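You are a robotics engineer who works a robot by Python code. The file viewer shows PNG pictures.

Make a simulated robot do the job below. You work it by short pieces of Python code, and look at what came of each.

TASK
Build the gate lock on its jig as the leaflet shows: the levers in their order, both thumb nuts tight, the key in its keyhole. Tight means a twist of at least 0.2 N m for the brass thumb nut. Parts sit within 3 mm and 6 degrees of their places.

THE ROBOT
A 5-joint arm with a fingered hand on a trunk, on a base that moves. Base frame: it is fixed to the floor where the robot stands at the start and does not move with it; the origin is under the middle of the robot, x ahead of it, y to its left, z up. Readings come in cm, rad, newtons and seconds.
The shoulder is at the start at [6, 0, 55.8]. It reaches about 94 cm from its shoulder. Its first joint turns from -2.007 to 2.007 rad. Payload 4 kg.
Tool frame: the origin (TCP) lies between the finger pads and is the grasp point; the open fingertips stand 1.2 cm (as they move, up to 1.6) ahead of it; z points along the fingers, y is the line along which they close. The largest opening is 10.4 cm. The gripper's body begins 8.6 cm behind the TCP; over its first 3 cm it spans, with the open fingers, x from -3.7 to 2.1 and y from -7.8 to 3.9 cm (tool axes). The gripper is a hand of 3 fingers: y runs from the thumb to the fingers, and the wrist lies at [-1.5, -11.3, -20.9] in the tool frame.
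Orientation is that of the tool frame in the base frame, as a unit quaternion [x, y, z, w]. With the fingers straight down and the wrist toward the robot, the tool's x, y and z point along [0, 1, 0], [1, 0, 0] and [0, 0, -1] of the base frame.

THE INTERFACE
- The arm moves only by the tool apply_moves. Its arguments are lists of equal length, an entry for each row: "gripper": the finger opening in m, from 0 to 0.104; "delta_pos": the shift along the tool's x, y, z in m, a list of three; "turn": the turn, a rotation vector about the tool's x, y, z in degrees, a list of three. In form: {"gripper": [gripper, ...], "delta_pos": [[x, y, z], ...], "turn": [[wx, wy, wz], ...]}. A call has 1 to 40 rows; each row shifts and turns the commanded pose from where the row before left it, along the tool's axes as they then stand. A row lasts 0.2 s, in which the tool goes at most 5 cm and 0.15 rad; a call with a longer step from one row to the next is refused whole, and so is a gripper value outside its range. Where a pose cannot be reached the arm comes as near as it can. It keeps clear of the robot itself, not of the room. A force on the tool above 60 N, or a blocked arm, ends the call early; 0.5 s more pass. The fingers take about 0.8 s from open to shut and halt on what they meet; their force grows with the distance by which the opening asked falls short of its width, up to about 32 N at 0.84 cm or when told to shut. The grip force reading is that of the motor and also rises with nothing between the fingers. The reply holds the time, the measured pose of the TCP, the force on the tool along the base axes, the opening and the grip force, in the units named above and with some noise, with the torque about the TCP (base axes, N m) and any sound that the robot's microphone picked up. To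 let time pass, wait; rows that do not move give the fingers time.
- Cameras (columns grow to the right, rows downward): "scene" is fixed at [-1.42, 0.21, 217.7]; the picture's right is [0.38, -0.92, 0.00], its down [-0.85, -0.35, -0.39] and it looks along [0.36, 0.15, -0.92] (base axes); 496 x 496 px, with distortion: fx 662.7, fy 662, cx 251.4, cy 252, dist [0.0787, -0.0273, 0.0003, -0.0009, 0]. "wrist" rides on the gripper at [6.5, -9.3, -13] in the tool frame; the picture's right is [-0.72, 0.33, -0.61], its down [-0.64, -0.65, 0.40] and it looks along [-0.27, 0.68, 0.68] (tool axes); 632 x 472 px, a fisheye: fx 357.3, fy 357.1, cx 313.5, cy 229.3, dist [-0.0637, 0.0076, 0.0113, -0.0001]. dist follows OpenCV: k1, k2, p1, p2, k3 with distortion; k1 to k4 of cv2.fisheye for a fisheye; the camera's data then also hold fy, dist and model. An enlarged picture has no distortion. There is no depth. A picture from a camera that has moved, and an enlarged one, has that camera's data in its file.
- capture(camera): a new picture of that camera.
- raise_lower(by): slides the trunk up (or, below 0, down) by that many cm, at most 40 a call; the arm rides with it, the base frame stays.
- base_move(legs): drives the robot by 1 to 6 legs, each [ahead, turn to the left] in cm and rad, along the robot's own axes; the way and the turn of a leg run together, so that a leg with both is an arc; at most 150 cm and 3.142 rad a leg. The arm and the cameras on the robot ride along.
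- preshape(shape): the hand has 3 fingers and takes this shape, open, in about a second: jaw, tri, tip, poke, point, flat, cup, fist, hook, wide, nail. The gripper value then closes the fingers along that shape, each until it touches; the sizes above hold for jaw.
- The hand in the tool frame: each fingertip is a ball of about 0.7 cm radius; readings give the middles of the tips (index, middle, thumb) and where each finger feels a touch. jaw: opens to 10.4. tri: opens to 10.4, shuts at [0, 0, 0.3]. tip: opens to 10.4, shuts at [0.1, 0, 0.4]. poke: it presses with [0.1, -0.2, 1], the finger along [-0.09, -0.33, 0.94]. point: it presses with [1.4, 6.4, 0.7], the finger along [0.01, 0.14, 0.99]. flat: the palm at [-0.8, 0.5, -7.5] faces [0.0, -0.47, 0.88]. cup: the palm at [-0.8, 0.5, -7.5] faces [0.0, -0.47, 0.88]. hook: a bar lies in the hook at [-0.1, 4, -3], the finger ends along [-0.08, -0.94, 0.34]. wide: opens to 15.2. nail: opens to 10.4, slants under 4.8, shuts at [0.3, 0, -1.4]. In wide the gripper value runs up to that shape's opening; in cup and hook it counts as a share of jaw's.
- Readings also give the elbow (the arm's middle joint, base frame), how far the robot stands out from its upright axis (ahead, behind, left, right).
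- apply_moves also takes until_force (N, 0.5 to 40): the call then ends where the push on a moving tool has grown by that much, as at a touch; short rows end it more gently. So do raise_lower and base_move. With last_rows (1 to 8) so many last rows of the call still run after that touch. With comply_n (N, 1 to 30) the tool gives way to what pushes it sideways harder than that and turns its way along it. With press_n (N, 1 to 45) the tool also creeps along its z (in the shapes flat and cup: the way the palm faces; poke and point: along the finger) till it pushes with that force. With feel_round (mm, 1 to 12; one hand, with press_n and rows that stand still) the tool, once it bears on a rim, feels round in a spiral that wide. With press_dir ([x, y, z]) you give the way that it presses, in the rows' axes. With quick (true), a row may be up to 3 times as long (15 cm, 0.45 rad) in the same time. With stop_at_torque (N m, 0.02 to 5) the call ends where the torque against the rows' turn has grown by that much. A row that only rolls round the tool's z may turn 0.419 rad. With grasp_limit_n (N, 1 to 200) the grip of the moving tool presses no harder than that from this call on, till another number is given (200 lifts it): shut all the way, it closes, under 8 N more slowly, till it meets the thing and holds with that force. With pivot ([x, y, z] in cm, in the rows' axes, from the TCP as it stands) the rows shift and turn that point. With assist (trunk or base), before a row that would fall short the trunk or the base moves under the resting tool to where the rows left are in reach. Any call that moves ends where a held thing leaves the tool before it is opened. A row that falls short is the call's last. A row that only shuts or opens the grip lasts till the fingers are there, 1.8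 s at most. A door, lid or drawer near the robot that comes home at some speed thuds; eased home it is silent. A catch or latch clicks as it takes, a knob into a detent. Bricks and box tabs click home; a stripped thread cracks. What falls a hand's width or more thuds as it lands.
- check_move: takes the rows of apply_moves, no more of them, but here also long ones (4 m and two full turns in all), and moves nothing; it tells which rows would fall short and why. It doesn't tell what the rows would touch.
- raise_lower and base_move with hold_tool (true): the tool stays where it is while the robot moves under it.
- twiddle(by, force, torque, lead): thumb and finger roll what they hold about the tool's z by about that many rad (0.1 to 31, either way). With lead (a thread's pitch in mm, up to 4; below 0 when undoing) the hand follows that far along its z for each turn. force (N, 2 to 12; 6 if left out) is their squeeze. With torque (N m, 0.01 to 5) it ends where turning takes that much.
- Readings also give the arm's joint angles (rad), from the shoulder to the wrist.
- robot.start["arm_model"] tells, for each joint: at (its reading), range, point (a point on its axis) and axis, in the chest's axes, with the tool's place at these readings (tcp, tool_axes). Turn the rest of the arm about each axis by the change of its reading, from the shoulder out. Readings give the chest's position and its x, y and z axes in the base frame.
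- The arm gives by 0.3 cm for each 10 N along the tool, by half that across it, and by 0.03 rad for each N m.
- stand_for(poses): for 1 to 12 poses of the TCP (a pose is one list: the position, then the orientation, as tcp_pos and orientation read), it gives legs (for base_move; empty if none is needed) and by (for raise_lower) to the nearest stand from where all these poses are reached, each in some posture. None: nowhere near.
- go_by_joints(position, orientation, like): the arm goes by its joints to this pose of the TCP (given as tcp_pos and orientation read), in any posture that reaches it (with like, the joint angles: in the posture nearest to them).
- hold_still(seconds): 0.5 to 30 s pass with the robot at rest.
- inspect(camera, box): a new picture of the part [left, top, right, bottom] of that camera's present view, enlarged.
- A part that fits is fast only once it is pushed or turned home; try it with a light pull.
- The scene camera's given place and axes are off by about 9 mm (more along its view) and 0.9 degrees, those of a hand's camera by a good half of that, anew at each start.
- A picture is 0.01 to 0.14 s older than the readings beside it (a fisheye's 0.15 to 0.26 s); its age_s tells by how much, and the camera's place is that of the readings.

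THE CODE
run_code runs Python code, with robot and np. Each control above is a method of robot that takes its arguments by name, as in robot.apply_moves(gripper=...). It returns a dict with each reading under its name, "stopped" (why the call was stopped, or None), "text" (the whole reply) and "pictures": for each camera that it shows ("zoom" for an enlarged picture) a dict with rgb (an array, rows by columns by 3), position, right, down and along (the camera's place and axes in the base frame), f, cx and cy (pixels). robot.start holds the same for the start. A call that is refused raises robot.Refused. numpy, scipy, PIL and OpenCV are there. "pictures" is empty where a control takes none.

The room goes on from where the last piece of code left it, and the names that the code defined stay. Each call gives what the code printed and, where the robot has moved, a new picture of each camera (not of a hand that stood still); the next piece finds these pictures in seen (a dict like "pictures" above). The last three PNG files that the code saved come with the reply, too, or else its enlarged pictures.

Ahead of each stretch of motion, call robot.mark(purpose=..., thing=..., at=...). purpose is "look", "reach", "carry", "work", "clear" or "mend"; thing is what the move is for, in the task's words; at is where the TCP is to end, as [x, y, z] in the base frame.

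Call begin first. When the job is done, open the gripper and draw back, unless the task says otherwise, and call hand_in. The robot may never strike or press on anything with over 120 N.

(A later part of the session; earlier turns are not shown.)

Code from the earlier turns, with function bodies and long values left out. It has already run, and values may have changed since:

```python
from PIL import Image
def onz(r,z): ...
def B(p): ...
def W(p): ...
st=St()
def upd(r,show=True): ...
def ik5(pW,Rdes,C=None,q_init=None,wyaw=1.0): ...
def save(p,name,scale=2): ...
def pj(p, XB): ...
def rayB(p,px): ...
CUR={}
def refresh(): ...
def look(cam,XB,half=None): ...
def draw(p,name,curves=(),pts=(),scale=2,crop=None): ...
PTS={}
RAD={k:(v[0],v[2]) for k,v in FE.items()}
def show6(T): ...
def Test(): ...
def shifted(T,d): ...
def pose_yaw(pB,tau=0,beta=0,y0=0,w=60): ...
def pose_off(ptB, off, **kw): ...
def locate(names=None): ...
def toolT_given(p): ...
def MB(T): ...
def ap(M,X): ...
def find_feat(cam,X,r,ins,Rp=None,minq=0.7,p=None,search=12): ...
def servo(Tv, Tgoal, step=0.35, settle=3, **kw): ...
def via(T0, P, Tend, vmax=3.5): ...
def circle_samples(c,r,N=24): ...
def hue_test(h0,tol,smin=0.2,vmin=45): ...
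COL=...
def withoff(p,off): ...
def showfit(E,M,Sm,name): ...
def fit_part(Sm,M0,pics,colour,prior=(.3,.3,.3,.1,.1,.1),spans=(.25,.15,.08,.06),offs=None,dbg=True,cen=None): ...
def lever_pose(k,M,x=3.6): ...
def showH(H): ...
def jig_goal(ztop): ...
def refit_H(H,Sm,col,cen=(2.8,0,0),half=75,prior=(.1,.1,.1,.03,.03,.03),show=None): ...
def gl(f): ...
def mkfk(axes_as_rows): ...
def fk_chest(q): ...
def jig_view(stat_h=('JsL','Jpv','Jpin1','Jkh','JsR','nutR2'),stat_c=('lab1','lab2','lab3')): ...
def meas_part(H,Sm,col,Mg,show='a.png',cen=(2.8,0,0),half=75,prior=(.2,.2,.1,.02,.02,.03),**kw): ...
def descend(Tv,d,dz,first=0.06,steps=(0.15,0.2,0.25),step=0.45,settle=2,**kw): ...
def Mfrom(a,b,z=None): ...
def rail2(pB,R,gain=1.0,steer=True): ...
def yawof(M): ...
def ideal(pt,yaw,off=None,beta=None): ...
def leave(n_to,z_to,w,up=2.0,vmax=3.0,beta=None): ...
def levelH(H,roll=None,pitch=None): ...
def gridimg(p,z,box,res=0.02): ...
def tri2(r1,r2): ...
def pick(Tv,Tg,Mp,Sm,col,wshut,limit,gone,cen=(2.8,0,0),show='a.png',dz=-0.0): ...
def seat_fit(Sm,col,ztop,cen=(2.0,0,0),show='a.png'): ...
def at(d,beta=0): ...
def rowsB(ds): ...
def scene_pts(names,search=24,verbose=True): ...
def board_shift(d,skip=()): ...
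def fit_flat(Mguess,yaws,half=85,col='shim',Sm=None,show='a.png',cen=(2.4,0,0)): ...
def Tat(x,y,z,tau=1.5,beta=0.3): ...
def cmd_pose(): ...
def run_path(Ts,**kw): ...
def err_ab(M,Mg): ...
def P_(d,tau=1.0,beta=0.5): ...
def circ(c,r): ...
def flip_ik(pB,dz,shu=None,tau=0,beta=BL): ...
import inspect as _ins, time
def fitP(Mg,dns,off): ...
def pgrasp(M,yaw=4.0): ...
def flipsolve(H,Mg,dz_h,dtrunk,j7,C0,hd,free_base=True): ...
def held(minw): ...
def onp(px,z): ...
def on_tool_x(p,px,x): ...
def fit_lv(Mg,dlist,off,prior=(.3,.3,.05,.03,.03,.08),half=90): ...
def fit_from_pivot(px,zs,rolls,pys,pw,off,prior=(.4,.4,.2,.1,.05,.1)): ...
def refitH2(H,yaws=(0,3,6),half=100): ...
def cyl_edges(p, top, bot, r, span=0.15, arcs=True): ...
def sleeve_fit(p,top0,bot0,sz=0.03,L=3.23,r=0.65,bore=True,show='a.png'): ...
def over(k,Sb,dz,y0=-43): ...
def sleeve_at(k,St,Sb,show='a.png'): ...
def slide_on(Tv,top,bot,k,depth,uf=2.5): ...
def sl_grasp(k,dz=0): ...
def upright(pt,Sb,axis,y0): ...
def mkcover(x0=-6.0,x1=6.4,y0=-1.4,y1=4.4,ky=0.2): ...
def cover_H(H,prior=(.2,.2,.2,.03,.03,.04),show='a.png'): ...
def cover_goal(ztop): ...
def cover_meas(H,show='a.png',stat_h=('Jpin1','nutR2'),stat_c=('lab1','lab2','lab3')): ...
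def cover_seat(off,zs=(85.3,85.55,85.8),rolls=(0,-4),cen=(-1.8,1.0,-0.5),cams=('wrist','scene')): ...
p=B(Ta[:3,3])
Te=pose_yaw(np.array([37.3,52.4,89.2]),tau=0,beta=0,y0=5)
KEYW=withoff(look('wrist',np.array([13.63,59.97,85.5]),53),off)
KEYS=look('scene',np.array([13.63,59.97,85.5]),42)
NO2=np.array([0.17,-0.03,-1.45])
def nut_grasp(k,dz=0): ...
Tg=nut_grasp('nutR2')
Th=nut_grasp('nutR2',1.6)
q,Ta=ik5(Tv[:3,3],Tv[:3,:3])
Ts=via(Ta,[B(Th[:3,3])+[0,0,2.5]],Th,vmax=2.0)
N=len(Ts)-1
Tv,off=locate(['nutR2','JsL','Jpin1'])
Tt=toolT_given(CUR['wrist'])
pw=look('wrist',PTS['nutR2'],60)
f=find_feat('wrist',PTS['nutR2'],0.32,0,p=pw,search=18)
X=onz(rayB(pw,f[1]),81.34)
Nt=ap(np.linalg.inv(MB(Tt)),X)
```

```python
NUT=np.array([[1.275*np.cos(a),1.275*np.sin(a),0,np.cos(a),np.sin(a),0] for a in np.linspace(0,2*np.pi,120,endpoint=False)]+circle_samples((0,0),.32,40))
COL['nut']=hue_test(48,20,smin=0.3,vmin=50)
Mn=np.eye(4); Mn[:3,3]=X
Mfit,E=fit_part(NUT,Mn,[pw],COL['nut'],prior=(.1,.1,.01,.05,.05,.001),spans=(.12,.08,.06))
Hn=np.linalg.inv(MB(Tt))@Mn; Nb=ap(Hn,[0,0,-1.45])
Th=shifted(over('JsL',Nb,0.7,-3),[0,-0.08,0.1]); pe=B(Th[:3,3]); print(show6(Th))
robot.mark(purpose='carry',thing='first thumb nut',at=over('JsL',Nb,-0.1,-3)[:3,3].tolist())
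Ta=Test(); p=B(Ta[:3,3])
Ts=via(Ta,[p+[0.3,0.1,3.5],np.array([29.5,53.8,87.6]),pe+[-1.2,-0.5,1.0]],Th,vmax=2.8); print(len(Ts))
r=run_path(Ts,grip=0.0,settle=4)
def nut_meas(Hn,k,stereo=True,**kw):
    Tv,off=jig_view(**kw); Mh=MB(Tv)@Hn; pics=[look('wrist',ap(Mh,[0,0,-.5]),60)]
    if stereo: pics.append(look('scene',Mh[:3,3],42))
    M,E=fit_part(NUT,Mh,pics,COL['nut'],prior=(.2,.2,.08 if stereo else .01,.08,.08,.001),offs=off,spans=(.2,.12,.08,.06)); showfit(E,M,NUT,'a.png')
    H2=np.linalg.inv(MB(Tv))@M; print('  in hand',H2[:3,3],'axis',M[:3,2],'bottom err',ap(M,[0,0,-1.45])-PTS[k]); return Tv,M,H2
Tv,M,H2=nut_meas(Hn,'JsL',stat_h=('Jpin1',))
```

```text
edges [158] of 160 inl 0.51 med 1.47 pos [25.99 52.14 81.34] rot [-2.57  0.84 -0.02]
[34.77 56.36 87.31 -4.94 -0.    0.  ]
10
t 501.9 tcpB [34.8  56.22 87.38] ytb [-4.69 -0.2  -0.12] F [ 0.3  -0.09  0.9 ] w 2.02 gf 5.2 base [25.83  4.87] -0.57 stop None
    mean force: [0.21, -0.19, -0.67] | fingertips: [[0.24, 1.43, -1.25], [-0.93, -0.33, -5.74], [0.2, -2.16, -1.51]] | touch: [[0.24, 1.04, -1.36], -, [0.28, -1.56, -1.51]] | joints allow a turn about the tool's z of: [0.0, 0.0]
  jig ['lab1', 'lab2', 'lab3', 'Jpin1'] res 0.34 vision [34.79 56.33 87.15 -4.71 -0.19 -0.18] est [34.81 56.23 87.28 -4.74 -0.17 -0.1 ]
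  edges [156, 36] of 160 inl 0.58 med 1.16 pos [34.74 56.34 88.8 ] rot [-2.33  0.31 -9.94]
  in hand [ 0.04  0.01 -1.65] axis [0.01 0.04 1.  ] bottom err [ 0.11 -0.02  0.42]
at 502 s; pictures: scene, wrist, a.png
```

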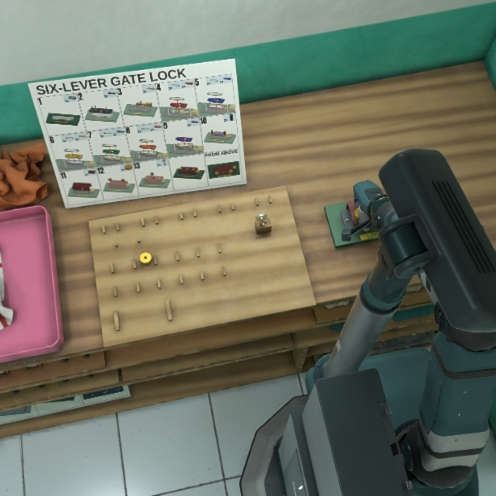

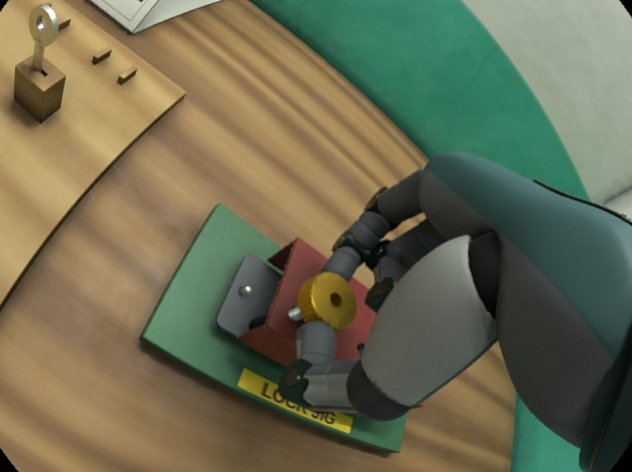

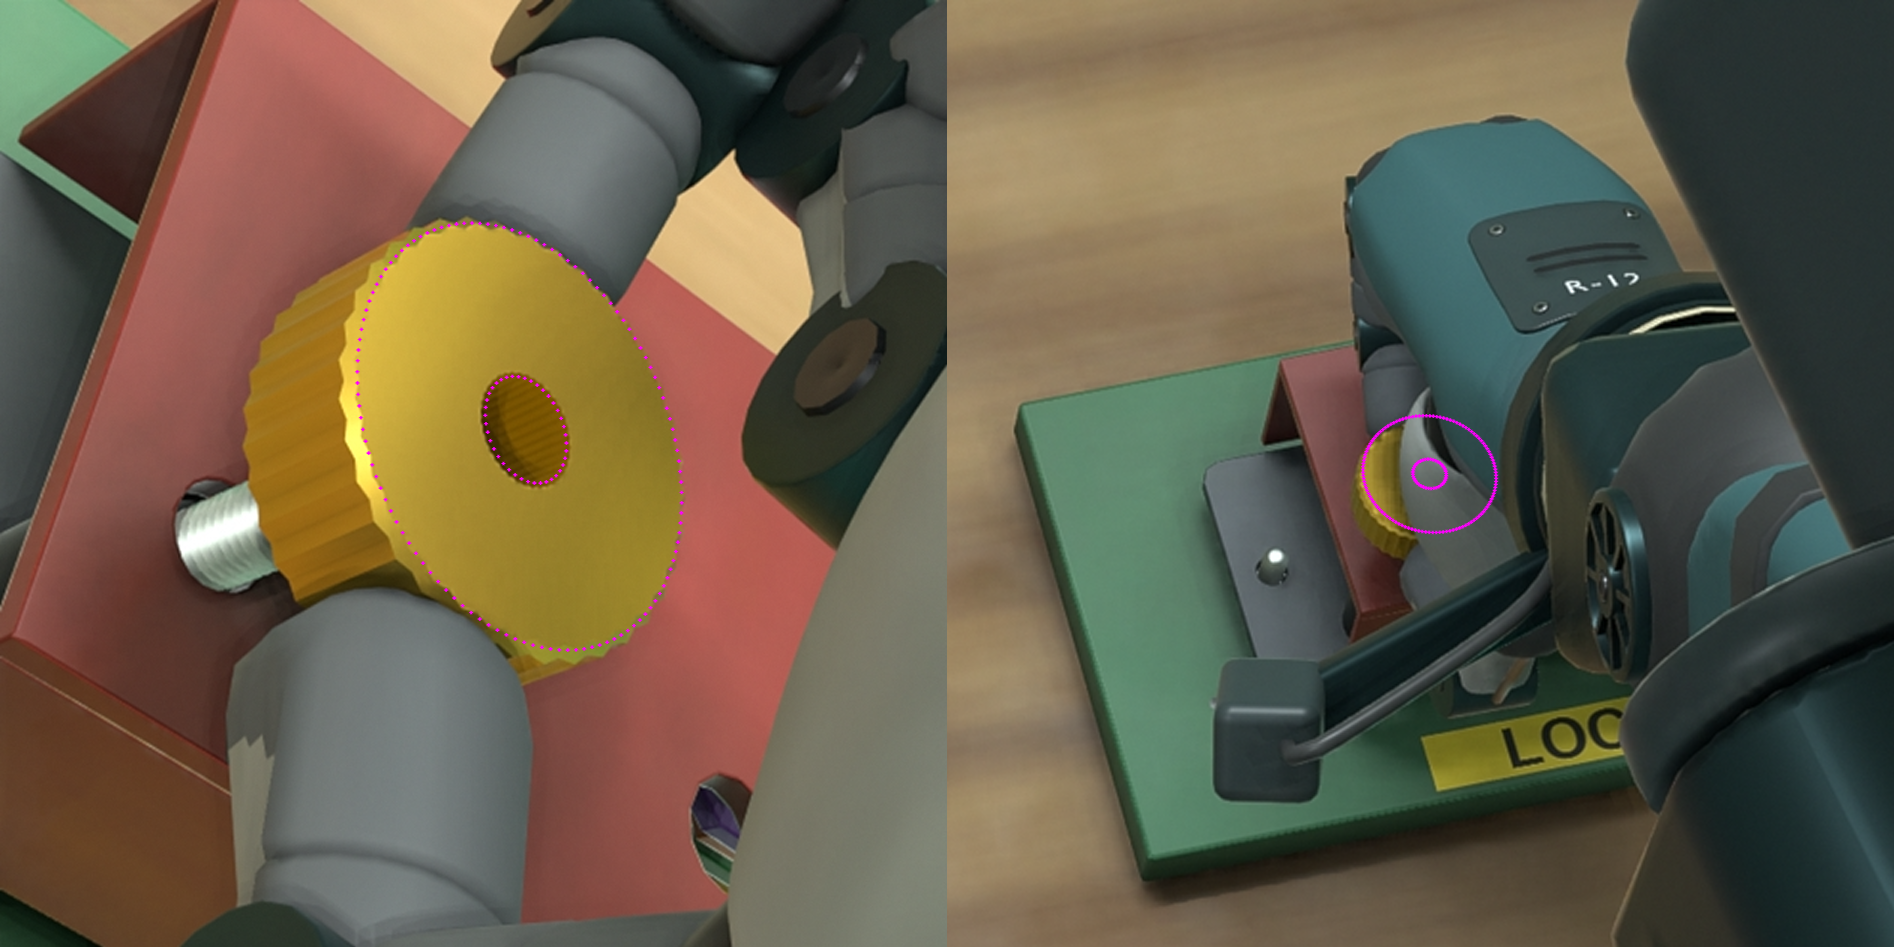

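```python
def mknut(r): return np.array([[r*np.cos(a),r*np.sin(a),0,np.cos(a),np.sin(a),0] for a in np.linspace(0,2*np.pi,120,endpoint=False)]+circle_samples((0,0),.32,40))
Tv,off=jig_view(stat_h=('Jpin1',)); Mh=MB(Tv)@Hn; pw=withoff(look('wrist',ap(Mh,[0,0,-.5]),60),off); ps=look('scene',Mh[:3,3],42)
f=find_feat('wrist',Mh[:3,3],0.32,0,p=pw,search=18); X=onz(rayB(pw,f[1]),Mh[2,3]); print(X,ap(np.linalg.inv(MB(Tv)),X),X-PTS['JsL'])
for r_ in (1.22,1.25,1.28):
    M,E=fit_part(mknut(r_),Mh,[pw],COL['nut'],prior=(.2,.2,.002,.08,.08,.001),spans=(.12,.08,.06))
cs=[circ(X,1.25),circ(X-[0,0,.05],1.32),circ(X-[0,0,1.05],1.32),circ(PTS['JsL'],.2),circ(PTS['JsL']-[0,0,1.1],.3)]
a=draw(pw,None,curves=cs,scale=1.5); b=draw(ps,None,curves=cs,scale=4)[520:1468,520:1468]; Image.fromarray(np.hstack([a,b])).save('a.png')
```

```text
jig ['lab1', 'lab2', 'lab3', 'Jpin1'] res 0.37 vision [34.79 56.33 87.14 -4.72 -0.19 -0.19] est [34.81 56.23 87.28 -4.74 -0.17 -0.1 ]
[34.59 56.18 89.01] [ 0.18 -0.17 -1.87] [-0.02 -0.13  2.08]
  edges [156] of 160 inl 0.76 med 0.9 pos [34.59 56.17 89.01] rot [-0.84 -0.73 -9.94]
  edges [156] of 160 inl 0.63 med 1.2 pos [34.59 56.18 89.01] rot [-2.33  0.14 -9.95]
  edges [155] of 160 inl 0.51 med 1.49 pos [34.58 56.19 89.01] rot [-3.83  0.48 -9.96]
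at 502 s; pictures: a.png
```

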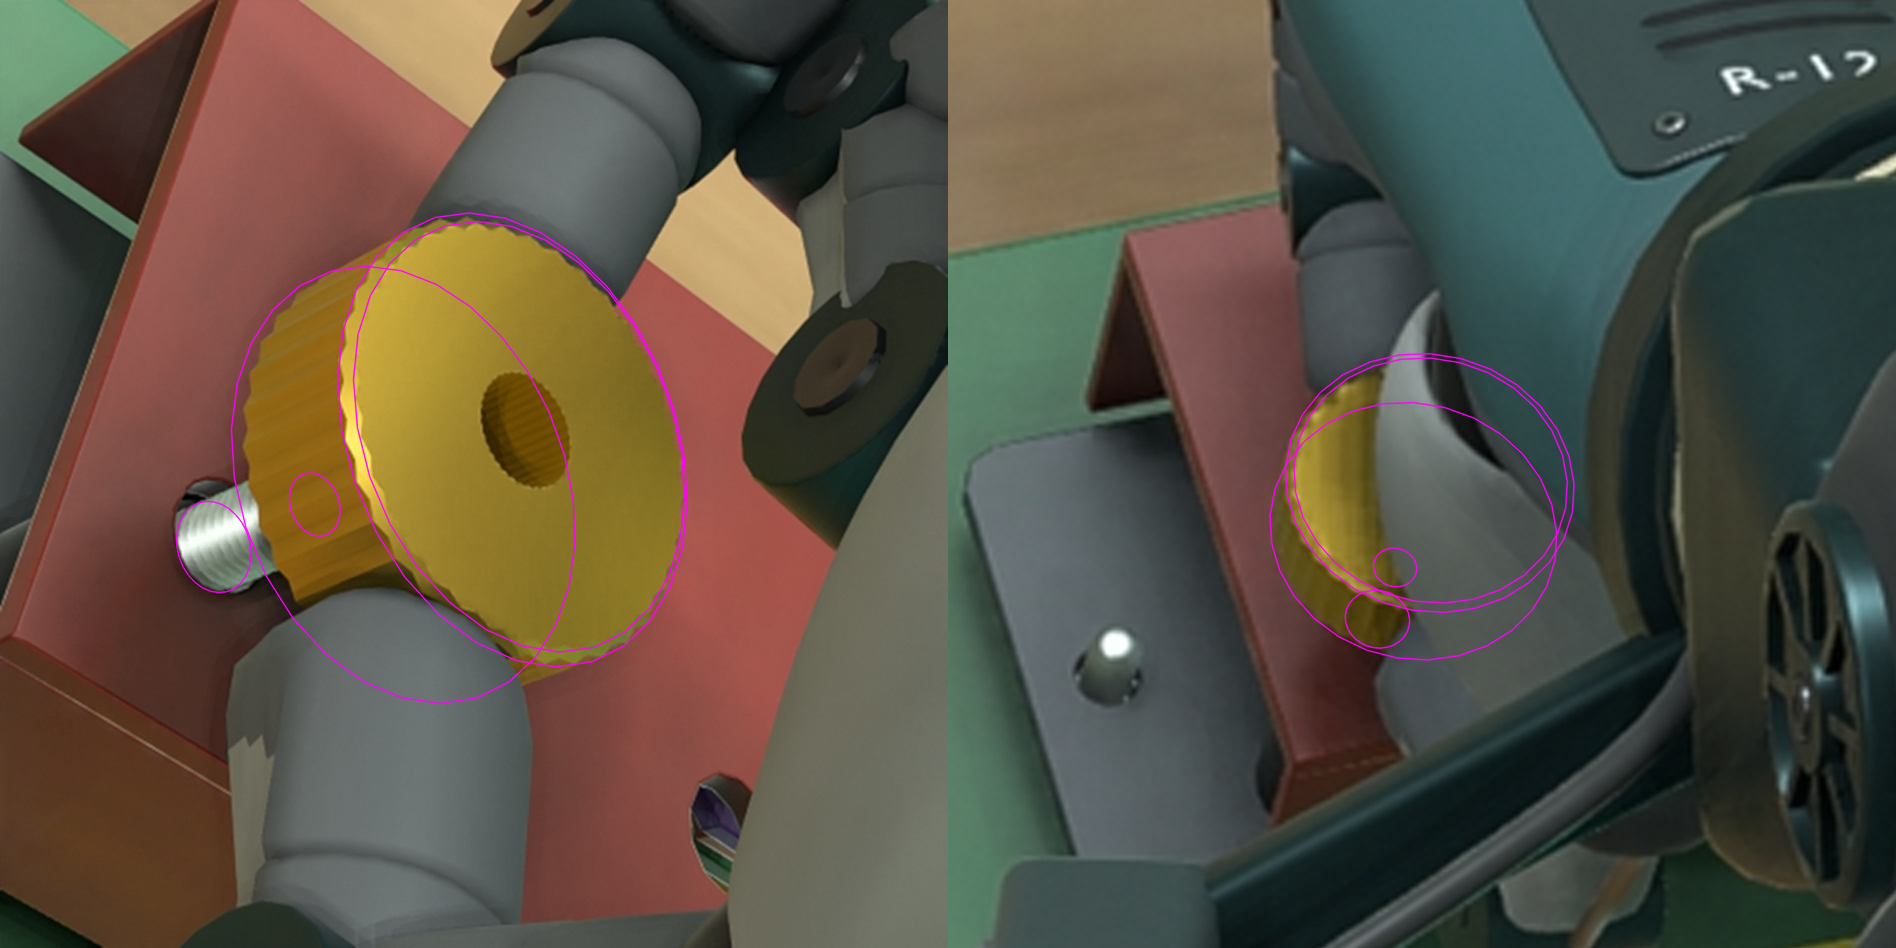

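```python
NUT=mknut(1.21)
def nut_pos(Hn,k,**kw):
    Tv,off=jig_view(**kw); Mh=MB(Tv)@Hn; pw=withoff(look('wrist',ap(Mh,[0,0,-.5]),60),off)
    M,E=fit_part(NUT,Mh,[pw],COL['nut'],prior=(.3,.3,.002,.08,.08,.001),spans=(.25,.12,.08,.06),dbg=False); X=M[:3,3]
    draw(pw,'a.png',curves=[ap(M,circ(np.zeros(3),1.21)),ap(M,circ(np.zeros(3),.32)),circ(PTS[k]-[0,0,1.1],.3)],scale=1.5)
    o,d=rayB(pw,pj(pw,X)); t=((PTS[k][:2]-o[:2])@d[:2])/(d[:2]@d[:2]); Y=o+t*d
    print('  top',X,'err',(X-PTS[k])[:2],'axis',M[:3,2].round(3),'in hand',ap(np.linalg.inv(MB(Tv)),X),'| if on the stud: top z',round(Y[2],3),'miss',(Y-PTS[k])[:2]); return Tv,M
r=descend(Tv,[0.02,0.14],0.38,first=0.12,steps=(0.13,),step=0.15,settle=4,until_force=2.0)
Tv,M=nut_pos(Hn,'JsL',stat_h=('Jpin1',))
```

```text
t 503.5 tcpB [34.73 56.44 86.93] ytb [-4.69 -0.2  -0.12] F [ 0.38 -0.5  -0.6 ] w 2.02 gf 4.9 base [25.83  4.87] -0.57 stop None
    mean force: [-0.02, -0.02, -0.64] | fingertips: [[0.24, 1.43, -1.25], [-0.93, -0.33, -5.74], [0.2, -2.16, -1.51]] | touch: [[0.29, 0.96, -1.48], -, [0.17, -1.58, -1.47]] | joints allow a turn about the tool's z of: [0.0, 0.0]
  jig ['lab1', 'lab2', 'lab3'] res 0.17 vision [34.79 56.51 86.78 -4.7  -0.21 -0.34] est [34.79 56.37 86.88 -4.74 -0.17 -0.21]
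  top [34.6  56.34 88.65] err [-0.02  0.03] axis [-0.01  0.    1.  ] in hand [ 0.17 -0.17 -1.87] | if on the stud: top z 88.658 miss [-0.03  0.02]
at 504 s; pictures: scene, wrist, a.png
```

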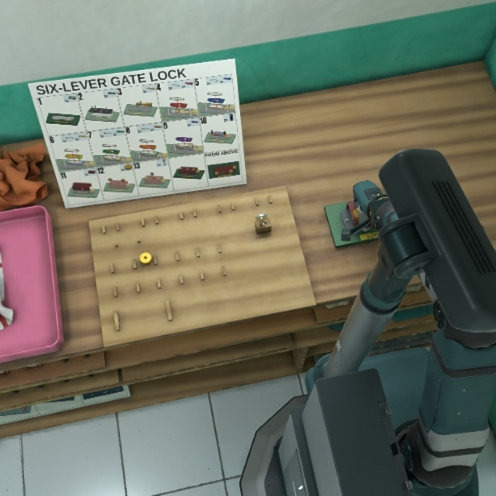

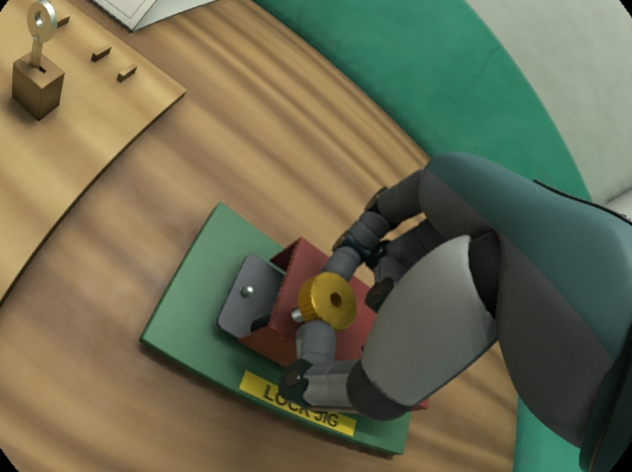

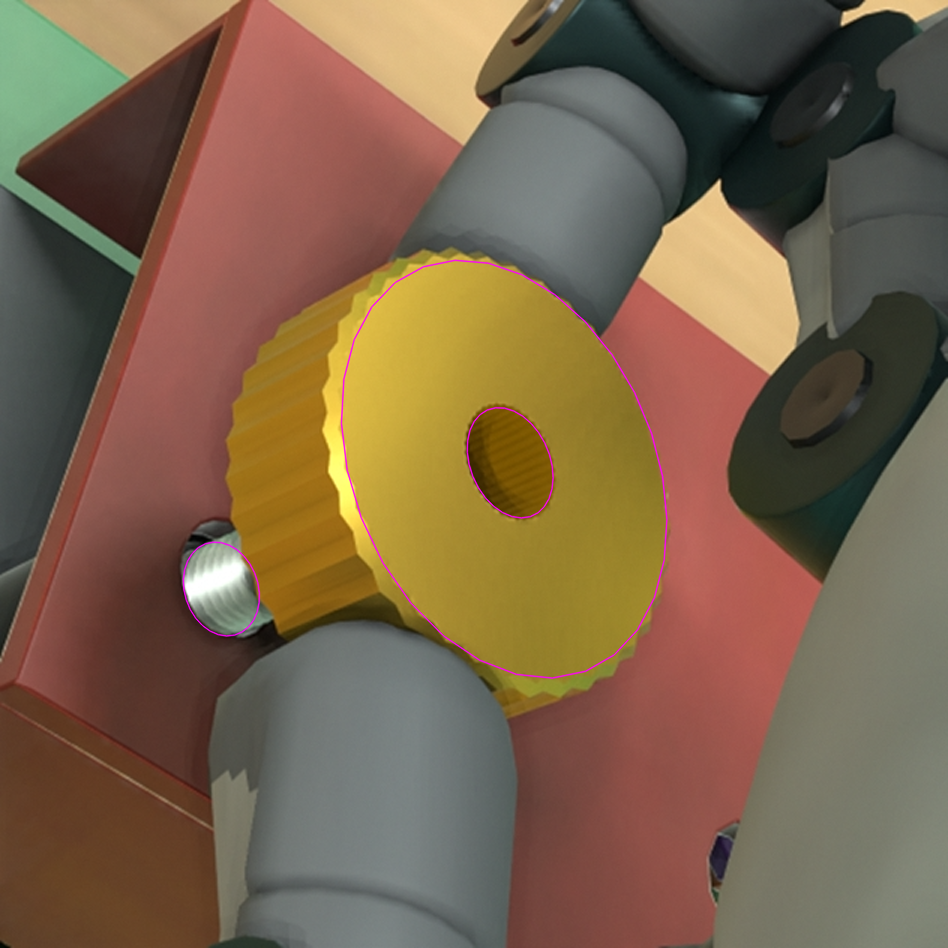

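```python
r=descend(Tv,[0.01,-0.01],1.0,first=0.12,steps=(0.1,0.1,0.1,0.1),step=0.1,settle=0,until_force=2.0)
print(st.r['text'])
Tv,M=nut_pos(Hn,'JsL',stat_h=('Jpin1',))
```

```text
t 505.7 tcpB [34.85 56.41 86.21] ytb [-4.7  -0.1  -0.06] F [ 1.03 -1.68  1.  ] w 1.51 gf 4.5 base [25.85  4.86] -0.58 stop stopped in row 9: the force on the tool changed by as much as was asked; the commanded pose now lies on the row's line, as far along as the tool got
    fingertips: [[0.44, 1.2, -1.41], [-0.93, -0.33, -5.74], [0.28, -1.92, -1.48]] | touch: [[0.33, 1.1, -1.34], -, [0.11, -1.3, -0.73]] | joints allow a turn about the tool's z of: [0.0, 0.0] | stopped in row 9: the force on the tool changed by as much as was asked; the commanded pose now lies on the row's line, as far along as the tool got
time: 505.7
tcp_pos: [66.23, 3.16, 86.21]
orientation: [0.502, 0.865, 0.0, 0.001]
contact_force: [-0.8, -1.8, 1.0]
torque: [0.02, 0.01, 0.01]
grip_width: 1.51
grasp_force: 4.5
shape: nail
fingertips: [[0.44, 1.2, -1.41], [-0.93, -0.33, -5.74], [0.28, -1.92, -1.48]]
touch: [[0.33, 1.1, -1.34], -, [0.11, -1.3, -0.73]]
joint angles: [-1.494, 0.346, 0.0, 2.117, 0.0, 0.031, -0.003]
elbow: [35.16, -16.17, 132.27]
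joints allow a turn about the tool's z of: [0.0, 0.0]
trunk travel left (down, up): [-53.1, 45.9]
robot x, y, heading: [18.48, -18.97, -0.973]
stands out: [28.6, 28.6, 57.2, 32.6]
chest position: [18.62, -18.57, 101.75]
chest axes: [[0.5572, -0.8304, -0.0001], [0.8304, 0.5572, 0.0], [0.0001, -0.0001, 1.0]]
stopped in row 9: the force on the tool changed by as much as was asked; the commanded pose now lies on the row's line, as far along as the tool got
  jig ['lab1', 'lab2', 'lab3', 'Jpin1'] res 0.46 vision [34.78 56.42 86.13 -4.67 -0.13 -0.17] est [34.81 56.35 86.23 -4.84 -0.1  -0.11]
  top [34.46 56.12 88.  ] err [-0.15 -0.18] axis [ 0.   -0.1   0.99] in hand [ 0.29 -0.32 -1.87] | if on the stud: top z 87.767 miss [ 0.01 -0.01]
at 506 s; pictures: scene, wrist, a.png
```

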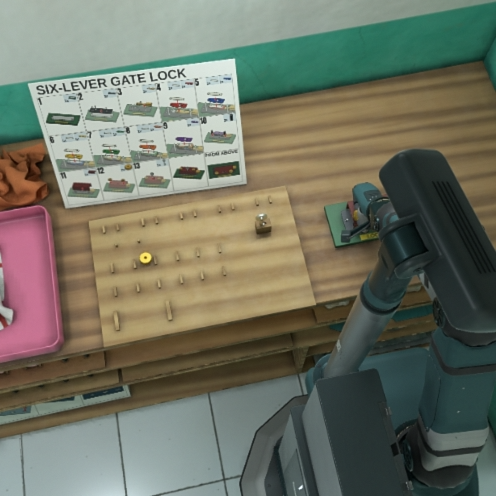

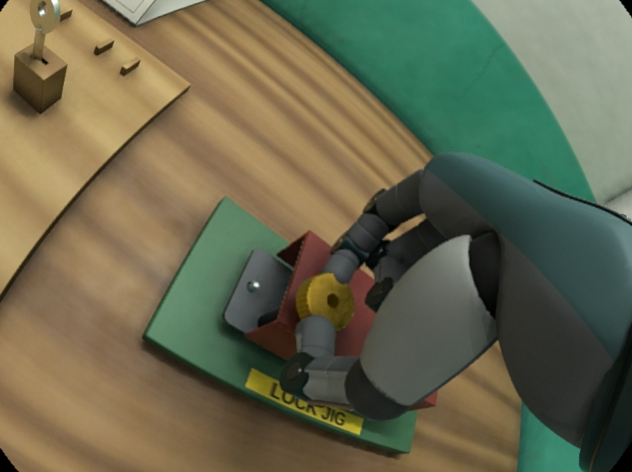

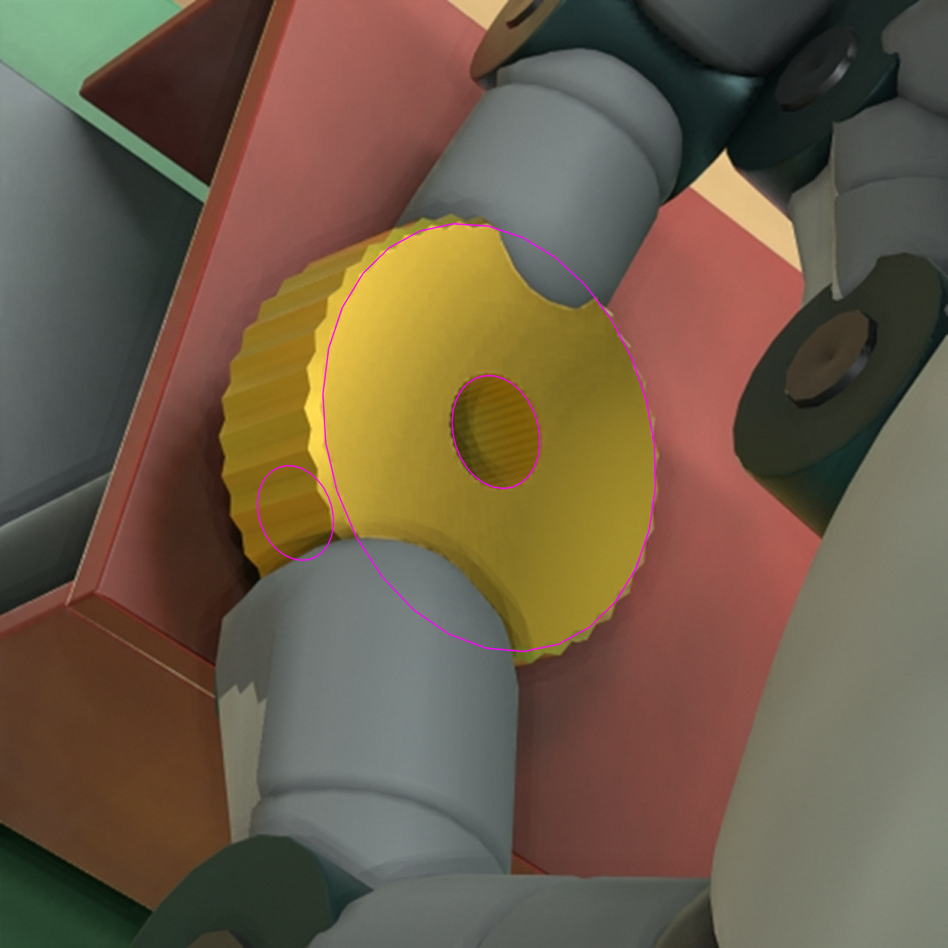

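```python
r=upd(robot.hold_still(seconds=0.5))
Hx=Hn.copy(); Hx[2,3]+=0.23; Hx[:2,3]=[0.17,-0.17]
Tv,M=nut_pos(Hx,'JsL',stat_h=('Jpin1',))
```

```text
t 506.2 tcpB [34.83 56.41 86.21] ytb [-4.7  -0.1  -0.06] F [ 1.92 -1.44 -0.4 ] w 1.51 gf 5.3 base [25.85  4.86] -0.58 stop None
    mean force: [-0.53, -1.81, 0.8] | fingertips: [[0.44, 1.2, -1.41], [-0.93, -0.33, -5.74], [0.28, -1.92, -1.48]] | touch: [[0.29, 1.1, -1.31], -, [0.05, -1.29, -0.79]]
  jig ['lab1', 'lab2', 'lab3', 'Jpin1'] res 0.47 vision [34.78 56.42 86.14 -4.68 -0.1  -0.2 ] est [34.8  56.35 86.23 -4.84 -0.1  -0.11]
  top [34.62 56.29 87.78] err [ 0.01 -0.02] axis [-0.03 -0.11  0.99] in hand [ 0.14 -0.14 -1.64] | if on the stud: top z 87.768 miss [ 0.01 -0.01]
at 506 s; pictures: scene, wrist, a.png
```

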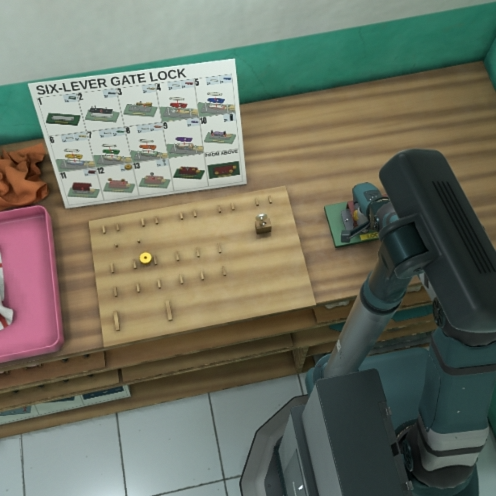

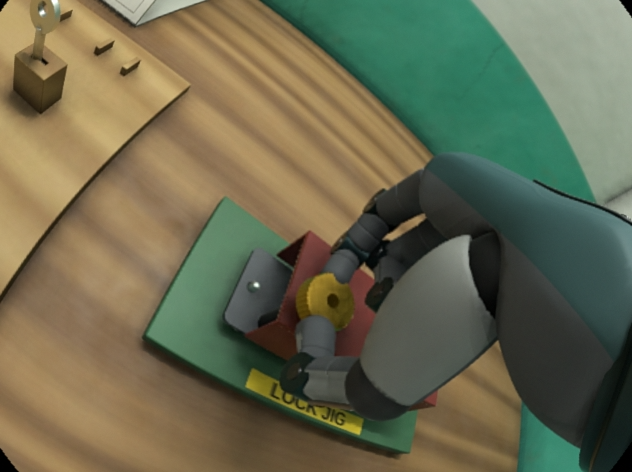

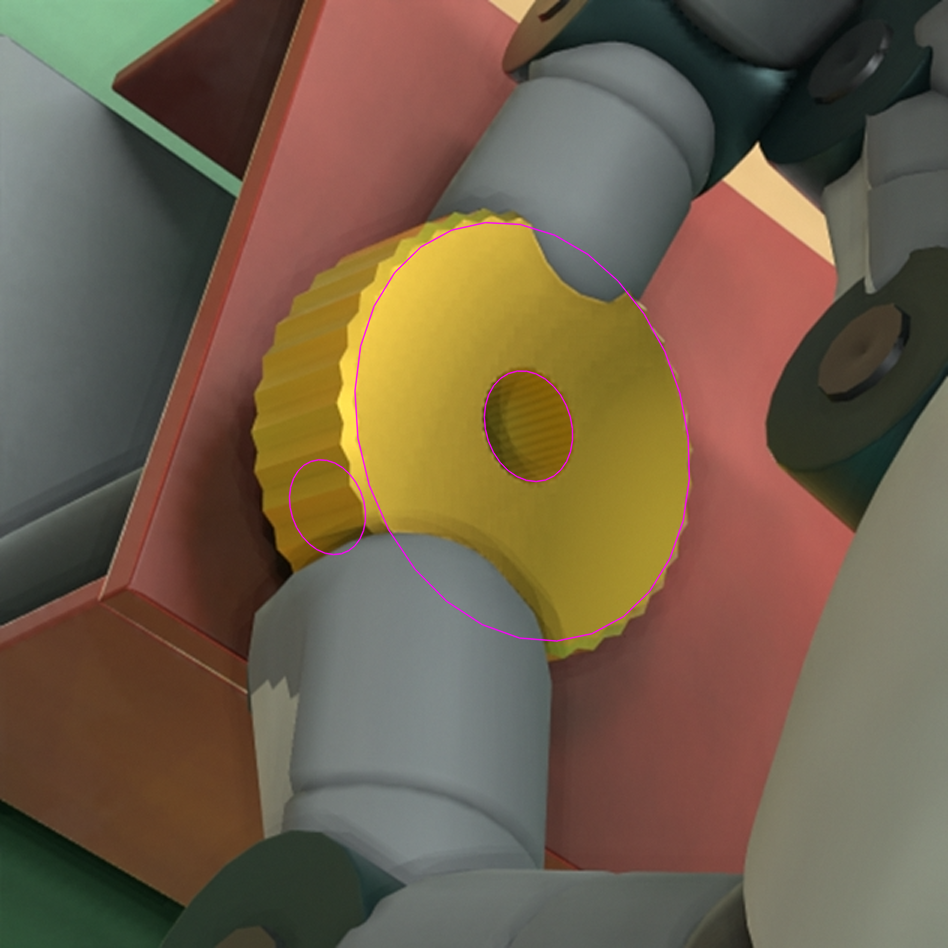

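```python
q,Ta=ik5(Tv[:3,3],Tv[:3,:3]); Ta[:3,3]=Tv[:3,3]
robot.mark(purpose='work',thing='first thumb nut',at=shifted(Ta,[0,0,-0.85])[:3,3].tolist())
r=run_path([Ta,Ta,shifted(Ta,[0.02,-0.03,-0.18]),shifted(Ta,[0.03,-0.05,-0.36])],grip=0.031,settle=1,check=False)
Hx[2,3]=-1.99
Tv,M=nut_pos(Hx,'JsL',stat_h=('Jpin1',)); Image.open('a.png').save('b.png')
r=upd(robot.twiddle(by=6.3,force=6,lead=1.0)); print(r['text'])
Tv,M=nut_pos(Hx,'JsL',stat_h=('Jpin1',))
```

```text
t 507.4 tcpB [34.8  56.54 85.88] ytb [-4.69 -0.2  -0.12] F [0.29 0.77 0.  ] w 3.11 gf 0.1 base [25.83  4.87] -0.56 stop None
    fingertips: [[0.18, 2.24, -1.34], [-0.91, -0.38, -4.82], [0.23, -2.37, -1.45]] | joints allow a turn about the tool's z of: [0.0, 0.0]
  jig ['lab1', 'lab2', 'lab3', 'Jpin1'] res 0.33 vision [34.82 56.49 85.74 -4.68 -0.21 -0.24] est [34.81 56.45 85.92 -4.73 -0.17 -0.33]
  top [34.59 56.33 87.73] err [-0.02  0.03] axis [-0.   -0.01  1.  ] in hand [ 0.2  -0.17 -1.99] | if on the stud: top z 87.734 miss [-0.02  0.02]
t 538.0 tcpB [34.85 56.47 85.77] ytb [-4.69 -0.2  -0.12] F [ 0.24 -0.53 -0.1 ] w 2.63 gf 0.0 base [25.83  4.87] -0.56 stop None
    mean force: [-0.76, -0.91, 0.07] | fingertips: [[0.69, 2.12, -1.31], [-0.9, -0.3, -4.97], [-0.27, -2.1, -1.52]] | fingers rolled: 6.248 | strokes: 14
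time: 538.0
tcp_pos: [66.28, 3.19, 85.77]
orientation: [0.502, 0.865, 0.0, 0.002]
contact_force: [-0.3, -0.5, -0.1]
mean force: [-0.76, -0.91, 0.07]
torque: [0.03, 0.02, -0.01]
grip_width: 2.63
grasp_force: 0.0
shape: nail
fingertips: [[0.69, 2.12, -1.31], [-0.9, -0.3, -4.97], [-0.27, -2.1, -1.52]]
joint angles: [-1.494, 0.356, 0.0, 2.119, 0.0, 0.017, -0.005]
elbow: [35.22, -15.98, 132.35]
trunk travel left (down, up): [-53.1, 45.9]
robot x, y, heading: [18.48, -18.96, -0.973]
stands out: [28.6, 28.6, 57.8, 32.6]
chest position: [18.63, -18.55, 101.75]
chest axes: [[0.5574, -0.8303, 0.0], [0.8303, 0.5574, -0.0002], [0.0002, 0.0001, 1.0]]
fingers rolled: 6.248
strokes: 14
  jig ['lab1', 'lab2', 'lab3', 'Jpin1'] res 0.55 vision [34.84 56.45 85.67 -4.71 -0.21 -0.26] est [34.82 56.42 85.8  -4.73 -0.17 -0.21]
  top [34.51 56.31 87.66] err [-0.1  0. ] axis [ 0.01 -0.    1.  ] in hand [ 0.31 -0.16 -1.99] | if on the stud: top z 87.594 miss [-0.06  0.05]
at 538 s; pictures: scene, wrist, b.png, a.png
```

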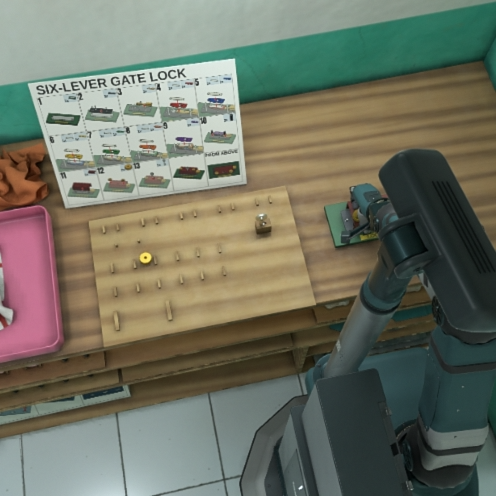

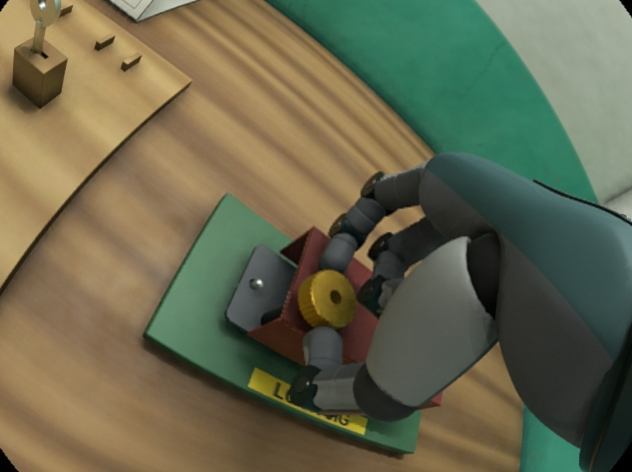

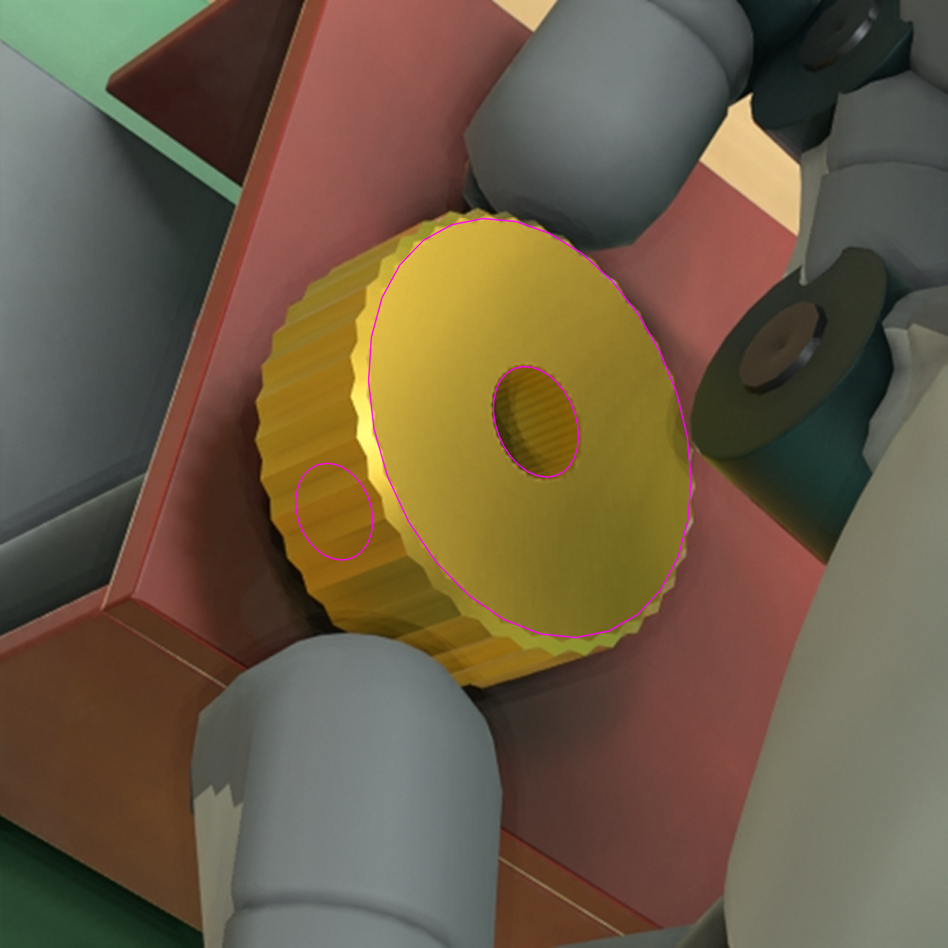

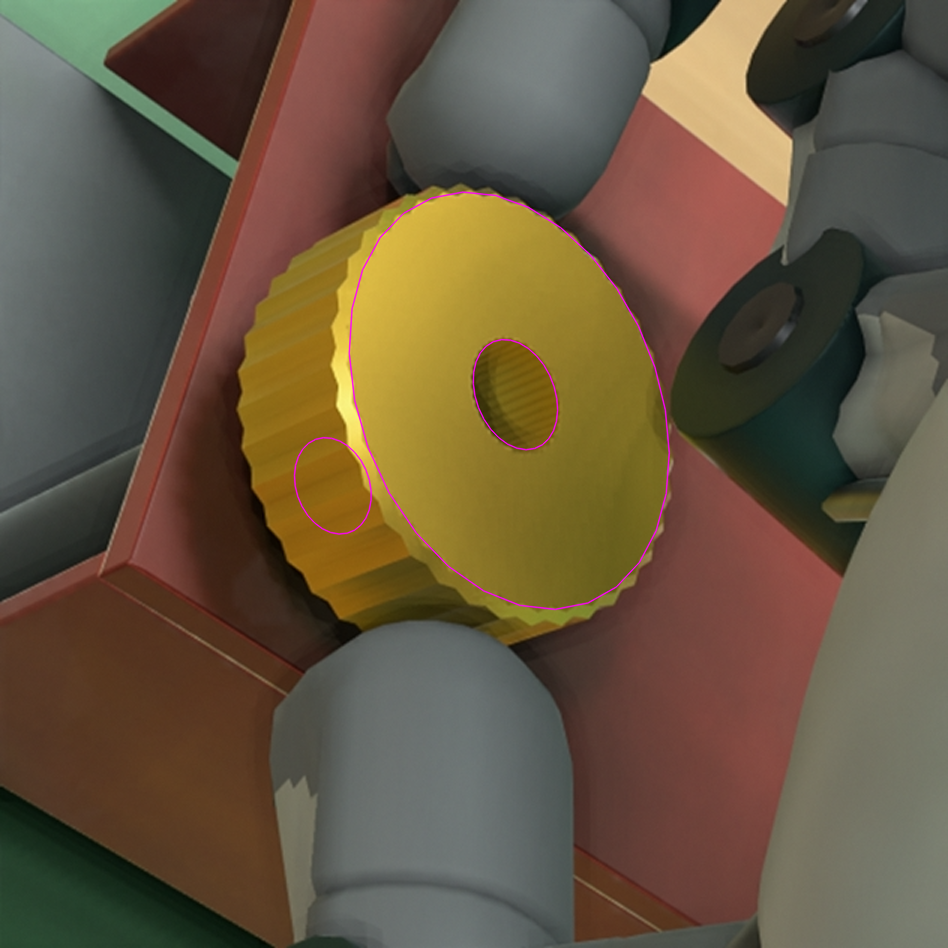

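```python
r=upd(robot.twiddle(by=14.0,force=6,lead=1.0)); print(r['text'].split('chest axes')[1])
Tv,M=nut_pos(Hx,'JsL',stat_h=('Jpin1',))
```

```text
Traceback (most recent call last):
  File "code236", line 1, in <module>
    r=upd(robot.twiddle(by=14.0,force=6,lead=1.0)); print(r['text'].split('chest axes')[1])
          ~~~~~~~~~~~~~^^^^^^^^^^^^^^^^^^^^^^^^^^
Refused: the controller broke the call off; the robot may have moved
at 574 s; pictures: scene, wrist
```

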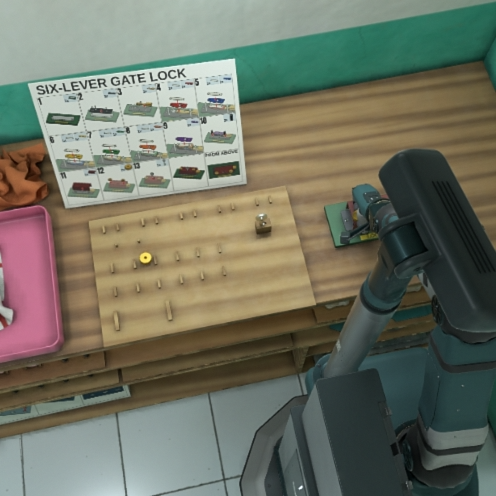

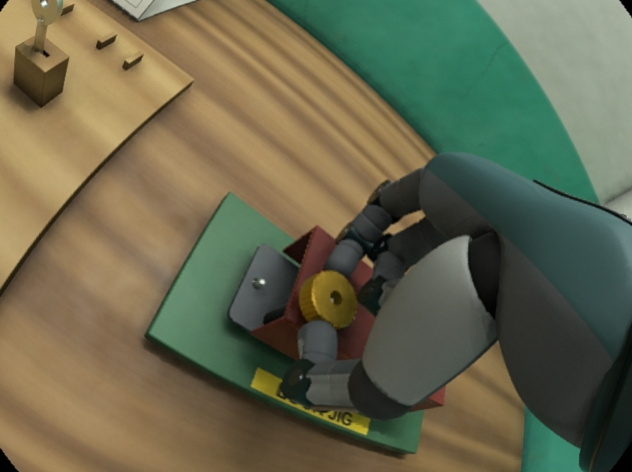

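```python
r=upd(robot.hold_still(seconds=0.5)); print(r['text'])
Tv,M=nut_pos(Hx,'JsL',stat_h=('Jpin1',))
```

```text
t 574.3 tcpB [34.77 56.42 85.67] ytb [-4.69 -0.14 -0.21] F [-0.07 -0.8  -0.2 ] w 2.14 gf 2.9 base [25.84  4.86] -0.57 stop None
    mean force: [-0.33, -0.39, -0.03] | fingertips: [[0.32, 1.73, -1.42], [-0.91, -0.45, -5.48], [0.22, -1.94, -1.53]] | touch: [[0.34, 1.18, -1.41], -, [0.2, -1.28, -1.52]]
time: 574.3
tcp_pos: [66.2, 3.23, 85.67]
orientation: [0.502, 0.865, 0.001, 0.002]
contact_force: [-0.7, -0.4, -0.2]
mean force: [-0.33, -0.39, -0.03]
torque: [0.04, 0.01, 0.02]
grip_width: 2.14
grasp_force: 2.9
shape: nail
fingertips: [[0.32, 1.73, -1.42], [-0.91, -0.45, -5.48], [0.22, -1.94, -1.53]]
touch: [[0.34, 1.18, -1.41], -, [0.2, -1.28, -1.52]]
joint angles: [-1.494, 0.358, 0.0, 2.121, 0.0, 0.012, -0.003]
elbow: [35.1, -15.88, 132.15]
trunk travel left (down, up): [-53.1, 45.9]
robot x, y, heading: [18.48, -18.96, -0.973]
stands out: [28.6, 28.6, 57.6, 32.6]
chest position: [18.62, -18.56, 101.75]
chest axes: [[0.5573, -0.8303, 0.0], [0.8303, 0.5573, -0.0001], [0.0001, 0.0001, 1.0]]
  jig ['lab1', 'lab2', 'lab3', 'Jpin1'] res 0.24 vision [34.77 56.41 85.52 -4.67 -0.18 -0.32] est [34.78 56.37 85.62 -4.83 -0.11 -0.28]
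  top [34.47 56.26 87.51] err [-0.14 -0.04] axis [0.01 0.01 1.  ] in hand [ 0.28 -0.16 -1.99] | if on the stud: top z 87.386 miss [-0.06  0.05]
at 574 s; pictures: scene, wrist, a.png
```

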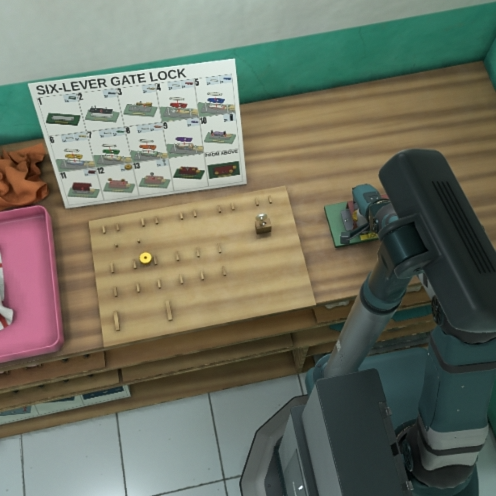

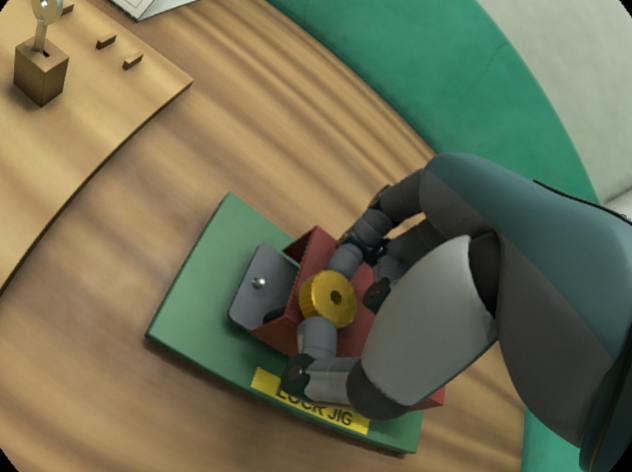

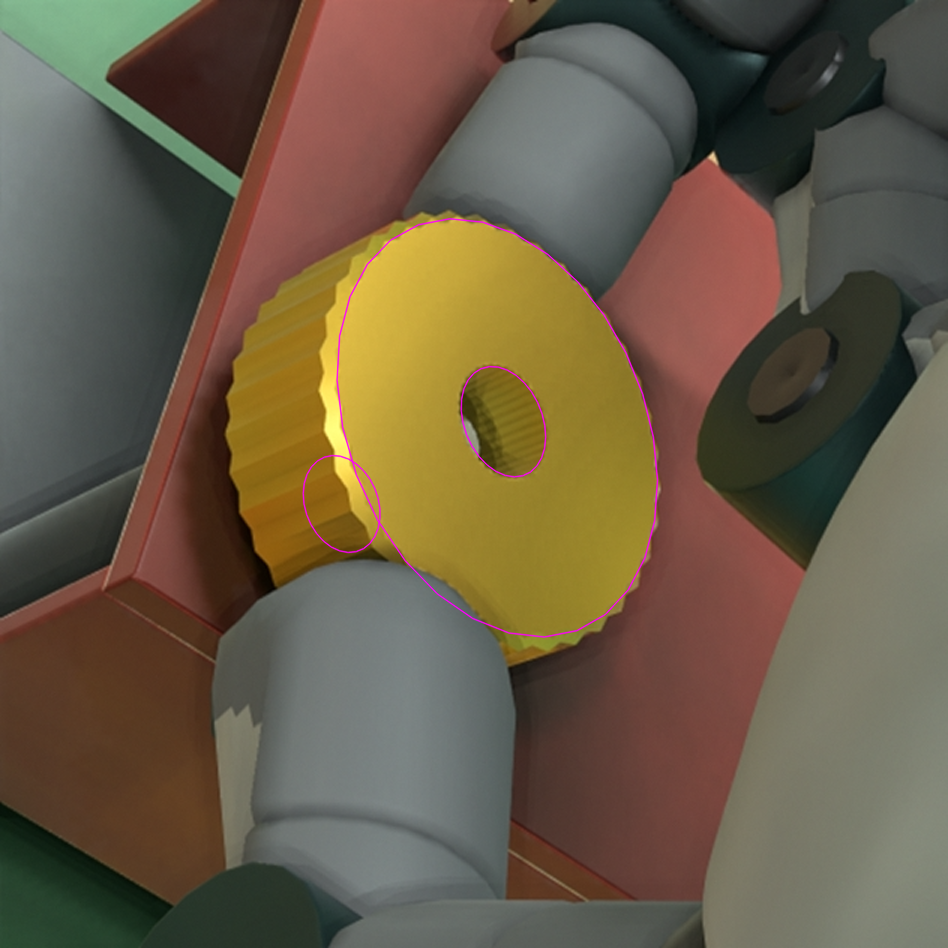

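```python
t0=time.time()
r=upd(robot.twiddle(by=5.0,force=6,lead=1.5)); print(r['text'].split('chest axes')[1]); print(r['torque'],time.time()-t0)
Tv,M=nut_pos(Hx,'JsL',stat_h=('Jpin1',))
```

```text
t 591.0 tcpB [34.77 56.42 85.62] ytb [-4.7  -0.1  -0.06] F [ 0.41 -0.28  0.  ] w 2.9 gf 0.0 base [25.83  4.87] -0.56 stop it turns too hard, or the strokes slip, at about 0.16 N m
    fingertips: [[0.2, 2.24, -1.41], [-0.88, -0.35, -4.84], [0.18, -2.23, -1.5]] | fingers rolled: 4.049 | strokes: 8 | stopped: it turns too hard, or the strokes slip, at about 0.16 N m
: [[0.5574, -0.8302, 0.0], [0.8302, 0.5574, -0.0002], [0.0002, 0.0001, 1.0]]
fingers rolled: 4.049
strokes: 8
stopped: it turns too hard, or the strokes slip, at about 0.16 N m
[0.02, -0.01, 0.0] 220.71208143234253
  jig ['lab1', 'lab2', 'lab3', 'Jpin1'] res 0.25 vision [34.74 56.4  85.46 -4.63 -0.19 -0.23] est [34.78 56.36 85.54 -4.82 -0.1  -0.21]
  top [34.47 56.27 87.44] err [-0.15 -0.03] axis [0.01 0.   1.  ] in hand [ 0.25 -0.15 -1.99] | if on the stud: top z 87.322 miss [-0.06  0.06]
at 591 s; pictures: scene, wrist, a.png
```

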